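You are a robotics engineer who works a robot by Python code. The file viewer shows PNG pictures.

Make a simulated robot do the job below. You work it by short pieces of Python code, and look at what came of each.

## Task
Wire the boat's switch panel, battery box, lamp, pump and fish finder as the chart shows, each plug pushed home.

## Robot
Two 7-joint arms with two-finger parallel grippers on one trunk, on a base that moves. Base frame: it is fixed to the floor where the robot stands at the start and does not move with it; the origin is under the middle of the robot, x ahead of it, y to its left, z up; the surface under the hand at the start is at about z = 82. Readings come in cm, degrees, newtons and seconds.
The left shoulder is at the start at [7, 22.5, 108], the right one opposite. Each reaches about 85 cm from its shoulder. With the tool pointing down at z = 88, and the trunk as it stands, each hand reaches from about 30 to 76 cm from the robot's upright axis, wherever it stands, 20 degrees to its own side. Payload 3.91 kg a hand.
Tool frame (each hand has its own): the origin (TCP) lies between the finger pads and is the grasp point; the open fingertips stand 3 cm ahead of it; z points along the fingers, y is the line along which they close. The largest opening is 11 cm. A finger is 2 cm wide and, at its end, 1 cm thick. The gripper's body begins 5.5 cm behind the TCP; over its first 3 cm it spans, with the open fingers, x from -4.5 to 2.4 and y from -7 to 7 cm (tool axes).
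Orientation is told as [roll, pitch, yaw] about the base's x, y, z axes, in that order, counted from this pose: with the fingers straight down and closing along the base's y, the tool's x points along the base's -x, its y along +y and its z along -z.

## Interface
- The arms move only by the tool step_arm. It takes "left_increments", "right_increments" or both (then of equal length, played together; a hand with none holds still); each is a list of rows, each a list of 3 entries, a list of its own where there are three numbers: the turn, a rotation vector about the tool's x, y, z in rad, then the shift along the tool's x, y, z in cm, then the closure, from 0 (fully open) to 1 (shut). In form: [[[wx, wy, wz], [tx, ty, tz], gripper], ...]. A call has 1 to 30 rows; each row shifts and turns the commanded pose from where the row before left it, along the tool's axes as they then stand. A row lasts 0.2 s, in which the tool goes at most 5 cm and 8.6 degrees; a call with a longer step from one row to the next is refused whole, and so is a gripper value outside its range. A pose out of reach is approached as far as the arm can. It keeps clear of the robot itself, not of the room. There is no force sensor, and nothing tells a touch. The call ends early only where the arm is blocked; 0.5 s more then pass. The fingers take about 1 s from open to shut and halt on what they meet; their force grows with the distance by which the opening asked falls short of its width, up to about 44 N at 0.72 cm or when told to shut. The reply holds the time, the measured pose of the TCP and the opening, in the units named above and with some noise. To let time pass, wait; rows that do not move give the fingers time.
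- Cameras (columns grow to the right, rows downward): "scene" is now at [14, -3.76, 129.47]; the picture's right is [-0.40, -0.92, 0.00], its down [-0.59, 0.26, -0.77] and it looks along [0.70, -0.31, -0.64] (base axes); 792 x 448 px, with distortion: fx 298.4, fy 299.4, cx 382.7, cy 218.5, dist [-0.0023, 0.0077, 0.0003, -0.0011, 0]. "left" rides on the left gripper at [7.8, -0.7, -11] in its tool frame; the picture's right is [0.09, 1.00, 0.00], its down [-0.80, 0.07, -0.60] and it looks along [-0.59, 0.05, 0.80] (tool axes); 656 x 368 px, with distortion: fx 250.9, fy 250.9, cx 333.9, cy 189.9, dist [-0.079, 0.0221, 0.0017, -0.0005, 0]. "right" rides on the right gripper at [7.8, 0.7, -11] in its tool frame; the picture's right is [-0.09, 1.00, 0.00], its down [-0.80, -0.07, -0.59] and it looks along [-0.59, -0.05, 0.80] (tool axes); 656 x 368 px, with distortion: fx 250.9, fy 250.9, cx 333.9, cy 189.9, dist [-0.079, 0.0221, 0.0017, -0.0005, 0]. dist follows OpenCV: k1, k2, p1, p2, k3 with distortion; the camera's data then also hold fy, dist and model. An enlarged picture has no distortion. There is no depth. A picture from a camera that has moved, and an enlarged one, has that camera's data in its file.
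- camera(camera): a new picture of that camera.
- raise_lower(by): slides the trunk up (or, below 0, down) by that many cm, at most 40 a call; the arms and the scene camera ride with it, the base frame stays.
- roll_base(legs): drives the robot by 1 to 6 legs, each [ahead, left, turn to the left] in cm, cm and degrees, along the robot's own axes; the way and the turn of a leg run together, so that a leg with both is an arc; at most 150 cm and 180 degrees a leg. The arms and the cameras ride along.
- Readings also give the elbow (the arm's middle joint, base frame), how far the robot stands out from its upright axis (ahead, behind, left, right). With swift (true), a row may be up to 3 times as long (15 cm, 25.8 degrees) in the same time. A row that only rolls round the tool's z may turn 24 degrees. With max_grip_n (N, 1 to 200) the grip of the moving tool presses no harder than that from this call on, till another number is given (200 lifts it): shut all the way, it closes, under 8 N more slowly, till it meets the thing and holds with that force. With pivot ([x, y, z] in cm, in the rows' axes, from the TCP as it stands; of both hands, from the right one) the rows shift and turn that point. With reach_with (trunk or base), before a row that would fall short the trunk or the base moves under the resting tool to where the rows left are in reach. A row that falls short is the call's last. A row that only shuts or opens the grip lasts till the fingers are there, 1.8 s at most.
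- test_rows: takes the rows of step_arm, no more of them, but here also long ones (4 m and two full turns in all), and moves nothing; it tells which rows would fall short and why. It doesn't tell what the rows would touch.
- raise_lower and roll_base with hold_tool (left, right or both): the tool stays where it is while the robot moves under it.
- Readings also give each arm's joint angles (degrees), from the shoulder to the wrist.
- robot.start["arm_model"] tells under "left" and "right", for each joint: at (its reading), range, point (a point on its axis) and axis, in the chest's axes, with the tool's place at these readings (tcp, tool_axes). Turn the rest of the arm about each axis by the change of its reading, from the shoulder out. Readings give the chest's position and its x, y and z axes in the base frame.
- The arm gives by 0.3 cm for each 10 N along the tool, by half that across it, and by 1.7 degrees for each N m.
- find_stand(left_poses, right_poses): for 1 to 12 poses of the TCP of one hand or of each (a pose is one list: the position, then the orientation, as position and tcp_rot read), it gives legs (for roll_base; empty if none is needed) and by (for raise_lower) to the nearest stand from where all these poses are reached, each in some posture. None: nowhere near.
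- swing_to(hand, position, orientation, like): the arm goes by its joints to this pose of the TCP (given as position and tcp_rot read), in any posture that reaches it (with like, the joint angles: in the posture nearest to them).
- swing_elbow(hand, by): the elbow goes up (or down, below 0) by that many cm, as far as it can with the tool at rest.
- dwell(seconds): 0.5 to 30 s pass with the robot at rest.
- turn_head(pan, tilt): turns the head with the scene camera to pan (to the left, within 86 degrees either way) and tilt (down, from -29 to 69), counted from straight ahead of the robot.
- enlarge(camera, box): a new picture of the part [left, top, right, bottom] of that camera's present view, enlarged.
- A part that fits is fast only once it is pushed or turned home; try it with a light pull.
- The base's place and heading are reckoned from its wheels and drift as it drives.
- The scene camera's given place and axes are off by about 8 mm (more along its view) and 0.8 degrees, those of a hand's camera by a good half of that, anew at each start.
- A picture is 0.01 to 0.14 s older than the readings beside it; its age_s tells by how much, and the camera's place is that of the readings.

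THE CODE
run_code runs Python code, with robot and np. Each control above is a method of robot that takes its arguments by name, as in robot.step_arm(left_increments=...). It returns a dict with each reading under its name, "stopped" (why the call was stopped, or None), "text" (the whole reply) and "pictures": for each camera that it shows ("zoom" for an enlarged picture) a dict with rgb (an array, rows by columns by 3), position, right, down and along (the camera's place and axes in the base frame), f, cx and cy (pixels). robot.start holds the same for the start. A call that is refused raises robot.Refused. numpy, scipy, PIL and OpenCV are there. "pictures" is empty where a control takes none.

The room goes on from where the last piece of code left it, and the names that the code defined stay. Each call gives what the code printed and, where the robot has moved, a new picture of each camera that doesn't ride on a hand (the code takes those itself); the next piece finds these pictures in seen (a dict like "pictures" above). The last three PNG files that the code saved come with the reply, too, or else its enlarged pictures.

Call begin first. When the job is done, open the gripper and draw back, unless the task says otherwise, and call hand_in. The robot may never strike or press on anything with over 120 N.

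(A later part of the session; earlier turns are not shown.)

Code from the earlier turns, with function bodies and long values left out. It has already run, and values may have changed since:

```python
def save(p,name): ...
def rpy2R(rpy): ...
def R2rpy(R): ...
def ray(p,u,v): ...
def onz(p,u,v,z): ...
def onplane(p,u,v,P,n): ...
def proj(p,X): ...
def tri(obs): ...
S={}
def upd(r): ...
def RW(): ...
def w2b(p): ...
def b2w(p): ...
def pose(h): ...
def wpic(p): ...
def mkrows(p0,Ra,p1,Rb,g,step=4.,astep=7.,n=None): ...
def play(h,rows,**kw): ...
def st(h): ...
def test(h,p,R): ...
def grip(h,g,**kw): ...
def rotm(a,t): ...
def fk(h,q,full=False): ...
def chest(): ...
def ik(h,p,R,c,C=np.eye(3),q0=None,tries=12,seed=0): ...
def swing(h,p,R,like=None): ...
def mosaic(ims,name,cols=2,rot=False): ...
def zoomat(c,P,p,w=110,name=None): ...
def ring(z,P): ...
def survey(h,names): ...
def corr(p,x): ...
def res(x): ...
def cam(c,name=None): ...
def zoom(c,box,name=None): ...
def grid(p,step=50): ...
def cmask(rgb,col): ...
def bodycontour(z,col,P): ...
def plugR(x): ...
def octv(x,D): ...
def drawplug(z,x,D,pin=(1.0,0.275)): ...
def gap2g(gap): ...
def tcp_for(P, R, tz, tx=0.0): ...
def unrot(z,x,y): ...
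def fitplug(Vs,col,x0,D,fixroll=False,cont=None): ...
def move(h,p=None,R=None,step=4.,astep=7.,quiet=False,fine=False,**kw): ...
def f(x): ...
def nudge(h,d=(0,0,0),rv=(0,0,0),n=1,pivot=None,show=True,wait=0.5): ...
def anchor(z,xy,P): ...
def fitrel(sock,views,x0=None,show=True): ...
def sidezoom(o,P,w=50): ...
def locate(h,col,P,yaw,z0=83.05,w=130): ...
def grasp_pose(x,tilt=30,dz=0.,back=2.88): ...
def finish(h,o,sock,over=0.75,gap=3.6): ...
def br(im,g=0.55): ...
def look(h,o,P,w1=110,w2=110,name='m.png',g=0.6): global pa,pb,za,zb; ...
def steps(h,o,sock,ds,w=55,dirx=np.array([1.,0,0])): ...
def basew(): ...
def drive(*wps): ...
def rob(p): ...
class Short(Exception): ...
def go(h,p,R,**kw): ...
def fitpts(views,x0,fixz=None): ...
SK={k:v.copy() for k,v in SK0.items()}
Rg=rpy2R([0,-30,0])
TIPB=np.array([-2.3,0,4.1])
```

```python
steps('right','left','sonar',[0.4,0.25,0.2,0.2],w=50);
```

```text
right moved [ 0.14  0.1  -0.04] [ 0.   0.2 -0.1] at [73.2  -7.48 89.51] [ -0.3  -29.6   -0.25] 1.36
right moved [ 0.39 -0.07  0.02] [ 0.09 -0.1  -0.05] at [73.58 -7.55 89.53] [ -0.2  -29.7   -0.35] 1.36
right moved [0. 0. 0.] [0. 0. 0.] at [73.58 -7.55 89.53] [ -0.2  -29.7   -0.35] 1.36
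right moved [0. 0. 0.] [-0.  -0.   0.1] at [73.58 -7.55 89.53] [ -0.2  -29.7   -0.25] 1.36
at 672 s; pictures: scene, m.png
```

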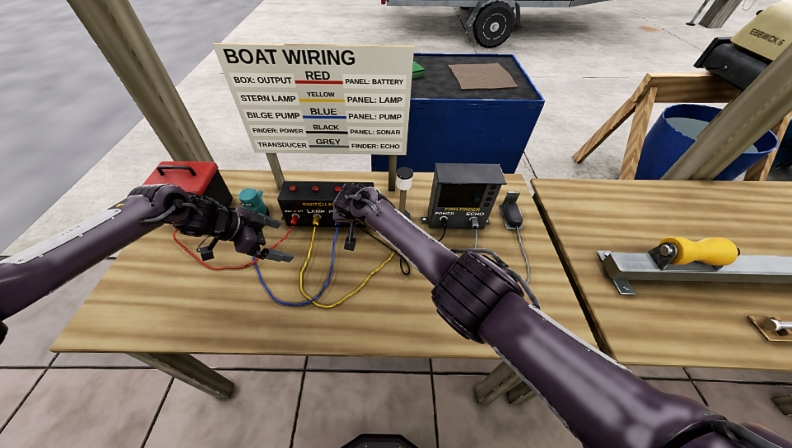

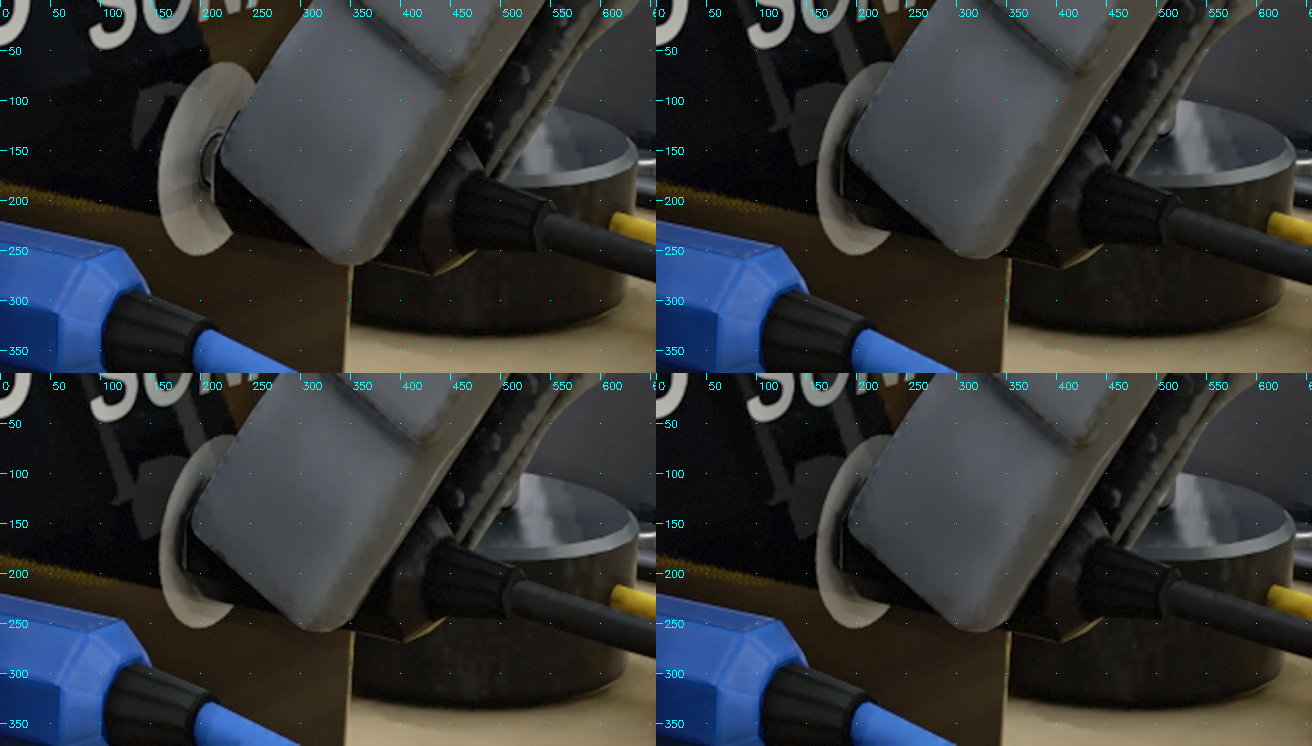

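```python
st('right'); print(S['chest position'])
steps('right','left','sonar',[-0.3,-0.3],w=50); st('right')
```

```text
right [73.58 -7.55 89.53] [ -0.2  -29.7   -0.25] gap 1.36 j [55.3, -16.7, -49.0, 22.5, -14.0, -50.7, 61.4] el [ 35.84 -26.7  117.68]
[20.06, 13.68, 132.73]
right moved [-0.01 -0.   -0.01] [ 0.09 -0.2  -0.05] at [73.57 -7.55 89.52] [ -0.1  -29.9   -0.35] 1.36
right moved [-0.01 -0.01 -0.03] [ 0.08 -0.4   0.05] at [73.55 -7.56 89.49] [  0.   -30.3   -0.35] 1.36
right [73.55 -7.56 89.49] [  0.   -30.3   -0.35] gap 1.36 j [53.6, -14.7, -50.1, 27.2, -14.1, -52.1, 62.4] el [ 35.55 -28.06 116.97]
at 674 s; pictures: scene, m.png
```

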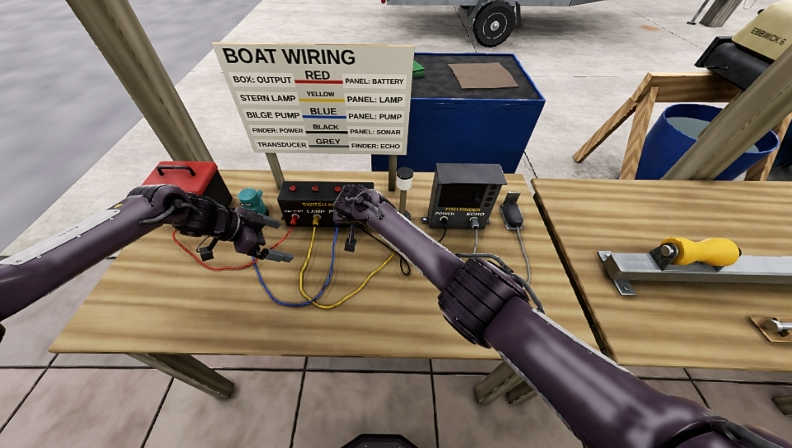

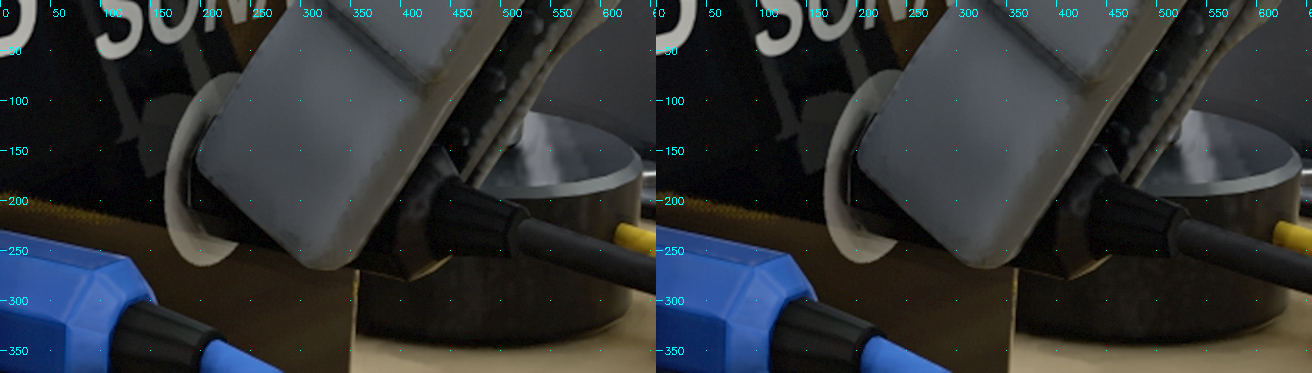

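```python
ims=steps('right','left','sonar',[0.6,-0.3],w=50)
grip('right',gap2g(3.5)); upd(robot.dwell(seconds=0.5))
nudge('right',[-2.5,0,4.5],n=4)
ims.append(grid(br(sidezoom('left',SK['sonar']+[-1.3,0,0],50)['rgb'][::-1,::-1],0.6)))
go('right',[62,-20,100],[0,-35,15],quiet=True)
ims.append(br(sidezoom('left',SK['lamp']+[-1.3,0,0],170)['rgb'][::-1,::-1],0.7))
mosaic(ims,'m.png')
```

```text
right moved [0.03 0.03 0.03] [-0.26  0.5  -0.15] at [73.58 -7.53 89.52] [ -0.3  -29.8   -0.35] 1.36
right moved [-0.01 -0.01 -0.01] [ 0.26 -0.2   0.15] at [73.57 -7.55 89.51] [  0.   -30.    -0.35] 1.36
right gap 3.55
right moved [-2.51  0.08  4.53] [0. 0. 0.] at [71.3  -7.46 94.05] [ -0.2  -29.9   -0.35] 3.55
right [ 61.66 -20.2   99.86] [  0.2  -35.1   15.05] gap 3.55 j [22.1, 11.9, -24.6, 98.8, -50.6, -72.5, 64.0] el [ 24.77 -42.17 106.19]
  err 0.42 0.25
at 683 s; pictures: scene, m.png
```

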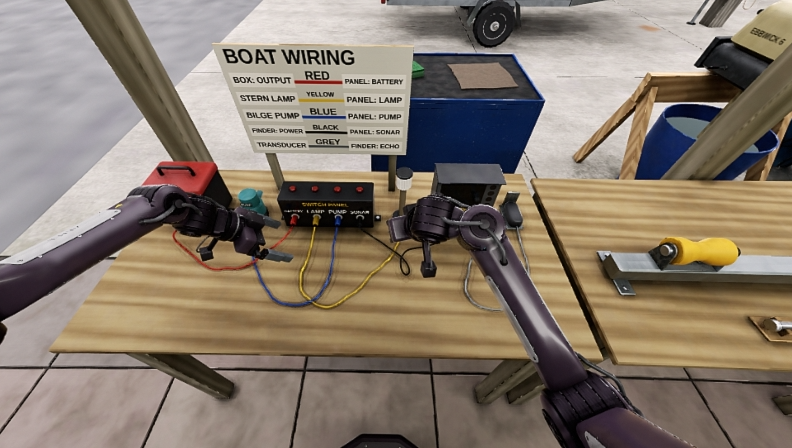

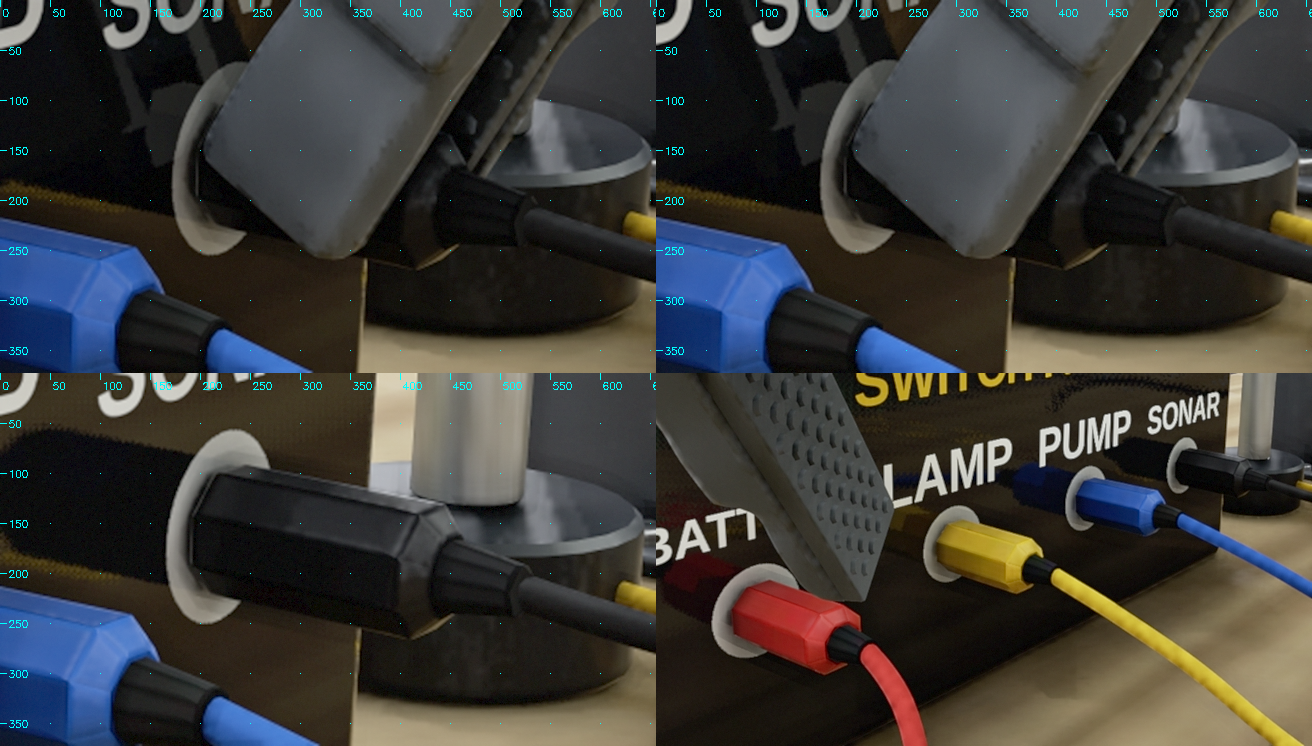

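```python
upd(robot.swing_elbow(hand='right',by=15))
go('right',[54,-40,104],[0,-35,10],quiet=True)
ims=[]
go('left',[66,22,97],[0,-35,-80],quiet=True)
for n in('bat','lamp','pump','sonar'): ims.append(br(sidezoom('left',SK[n]+[-1.3,0,0],60)['rgb'][::-1,::-1],0.7))
go('left',[65,-14,96],[0,-38,-75],quiet=True)
for n in('power','echo'): ims.append(br(sidezoom('left',SK[n]+[-1.3,0,0],60)['rgb'][::-1,::-1],0.7))
go('left',[60,20,100],[0,-35,0],quiet=True)
go('left',[62,28,96],[0,-38,45],quiet=True)
ims.append(br(sidezoom('left',SK['out']+[-1.3,0,0],70)['rgb'][::-1,::-1],0.7))
mosaic(ims,'m.png')
```

```text
right [ 53.76 -40.27 104.2 ] [  0.1  -35.2   10.15] gap 3.55 j [55.2, 75.1, -65.3, 123.8, -54.4, -30.3, 113.8] el [ 19.89 -65.19 128.08]
  err 0.41 0.3
at 699 s; pictures: scene, m.png
```

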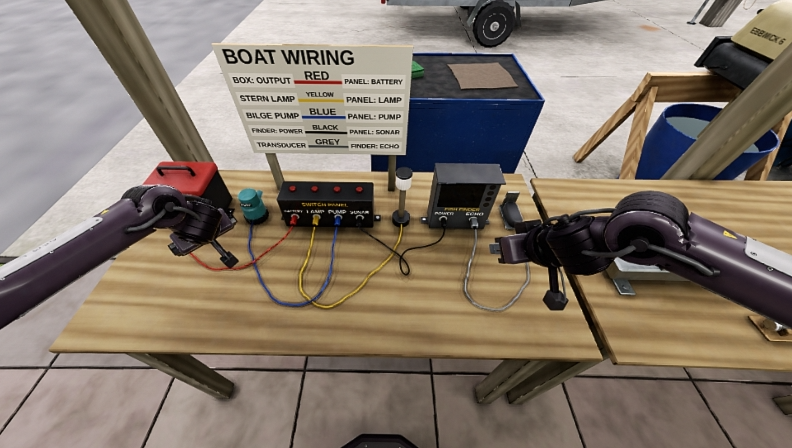

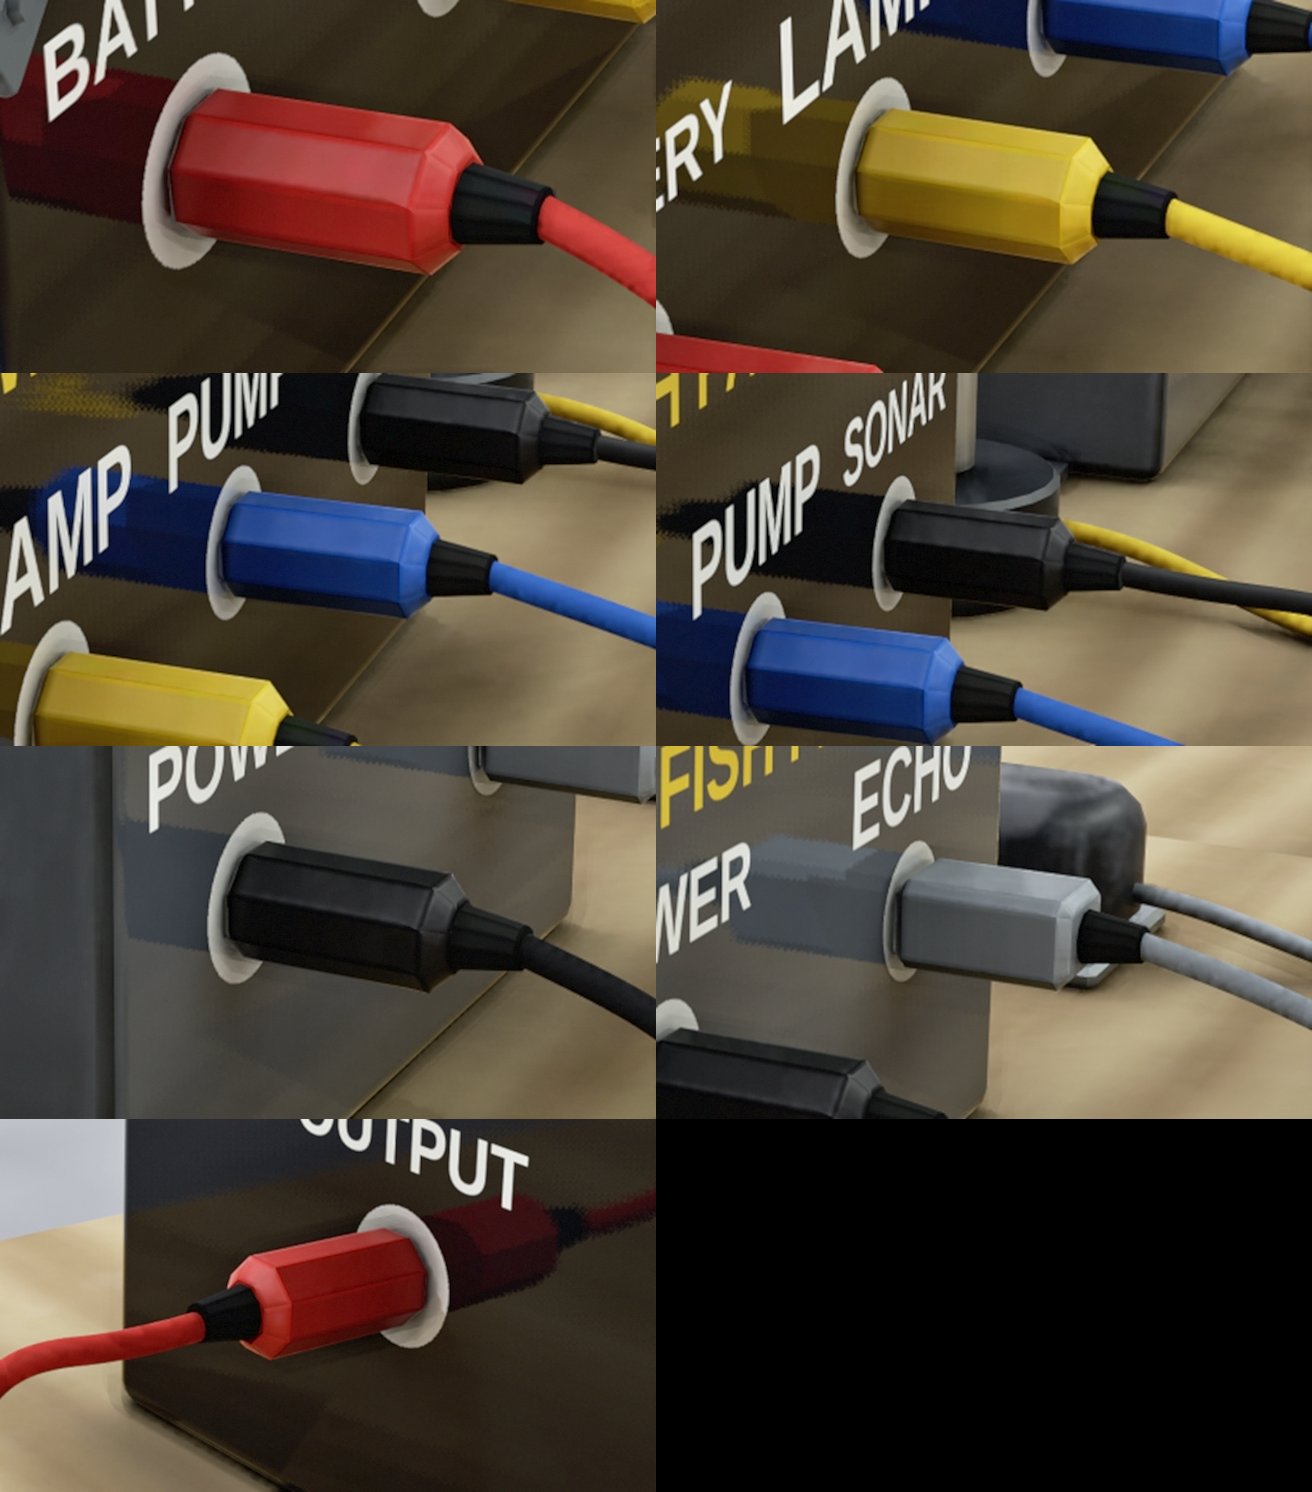

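```python
go('left',[52,24,106],[0,-35,5],quiet=True)
grip('left',0.); grip('right',0.)
upd(robot.raise_lower(by=6))
drive((-10,-8,0))
upd(robot.turn_head(pan=3,tilt=40)); upd(robot.dwell(seconds=3))
st('left');st('right')
z=zoom('scene',[200,90,560,310],'z.png')
```

```text
left gap 11.01
right gap 10.99
(array([-9.81, -7.32]), -0.5499999999999972) [52.6, 26.5, 59.4, 58.1]
left [ 37.14  30.68 111.93] [ -0.1  -35.     4.95] gap 11.01 j [44.4, 94.8, -56.2, 124.3, -47.7, -22.8, 118.2] el [ -2.4   45.01 139.77]
right [ 39.26 -33.48 110.06] [  0.   -34.9   10.05] gap 10.99 j [56.5, 74.6, -66.4, 123.4, -54.9, -30.1, 114.2] el [  5.75 -58.83 133.61]
at 712 s; pictures: scene, z.png
```

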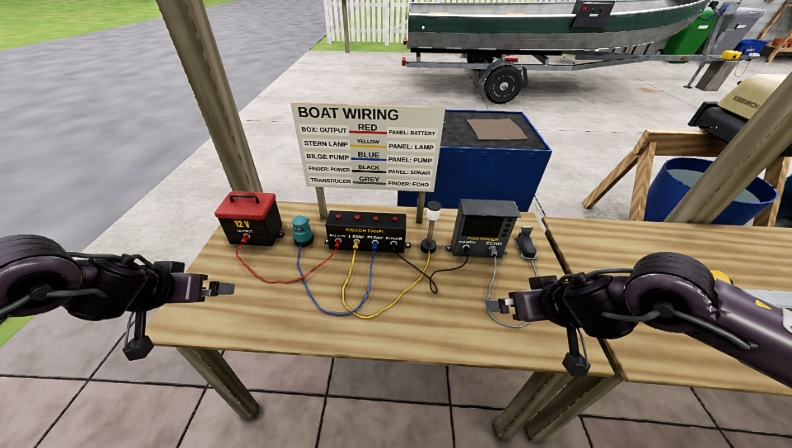

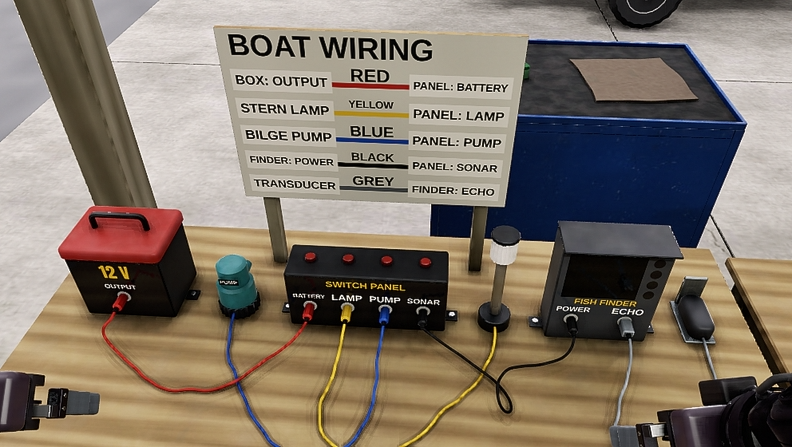

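Request:
hand_in()

```text
Handed in.
```

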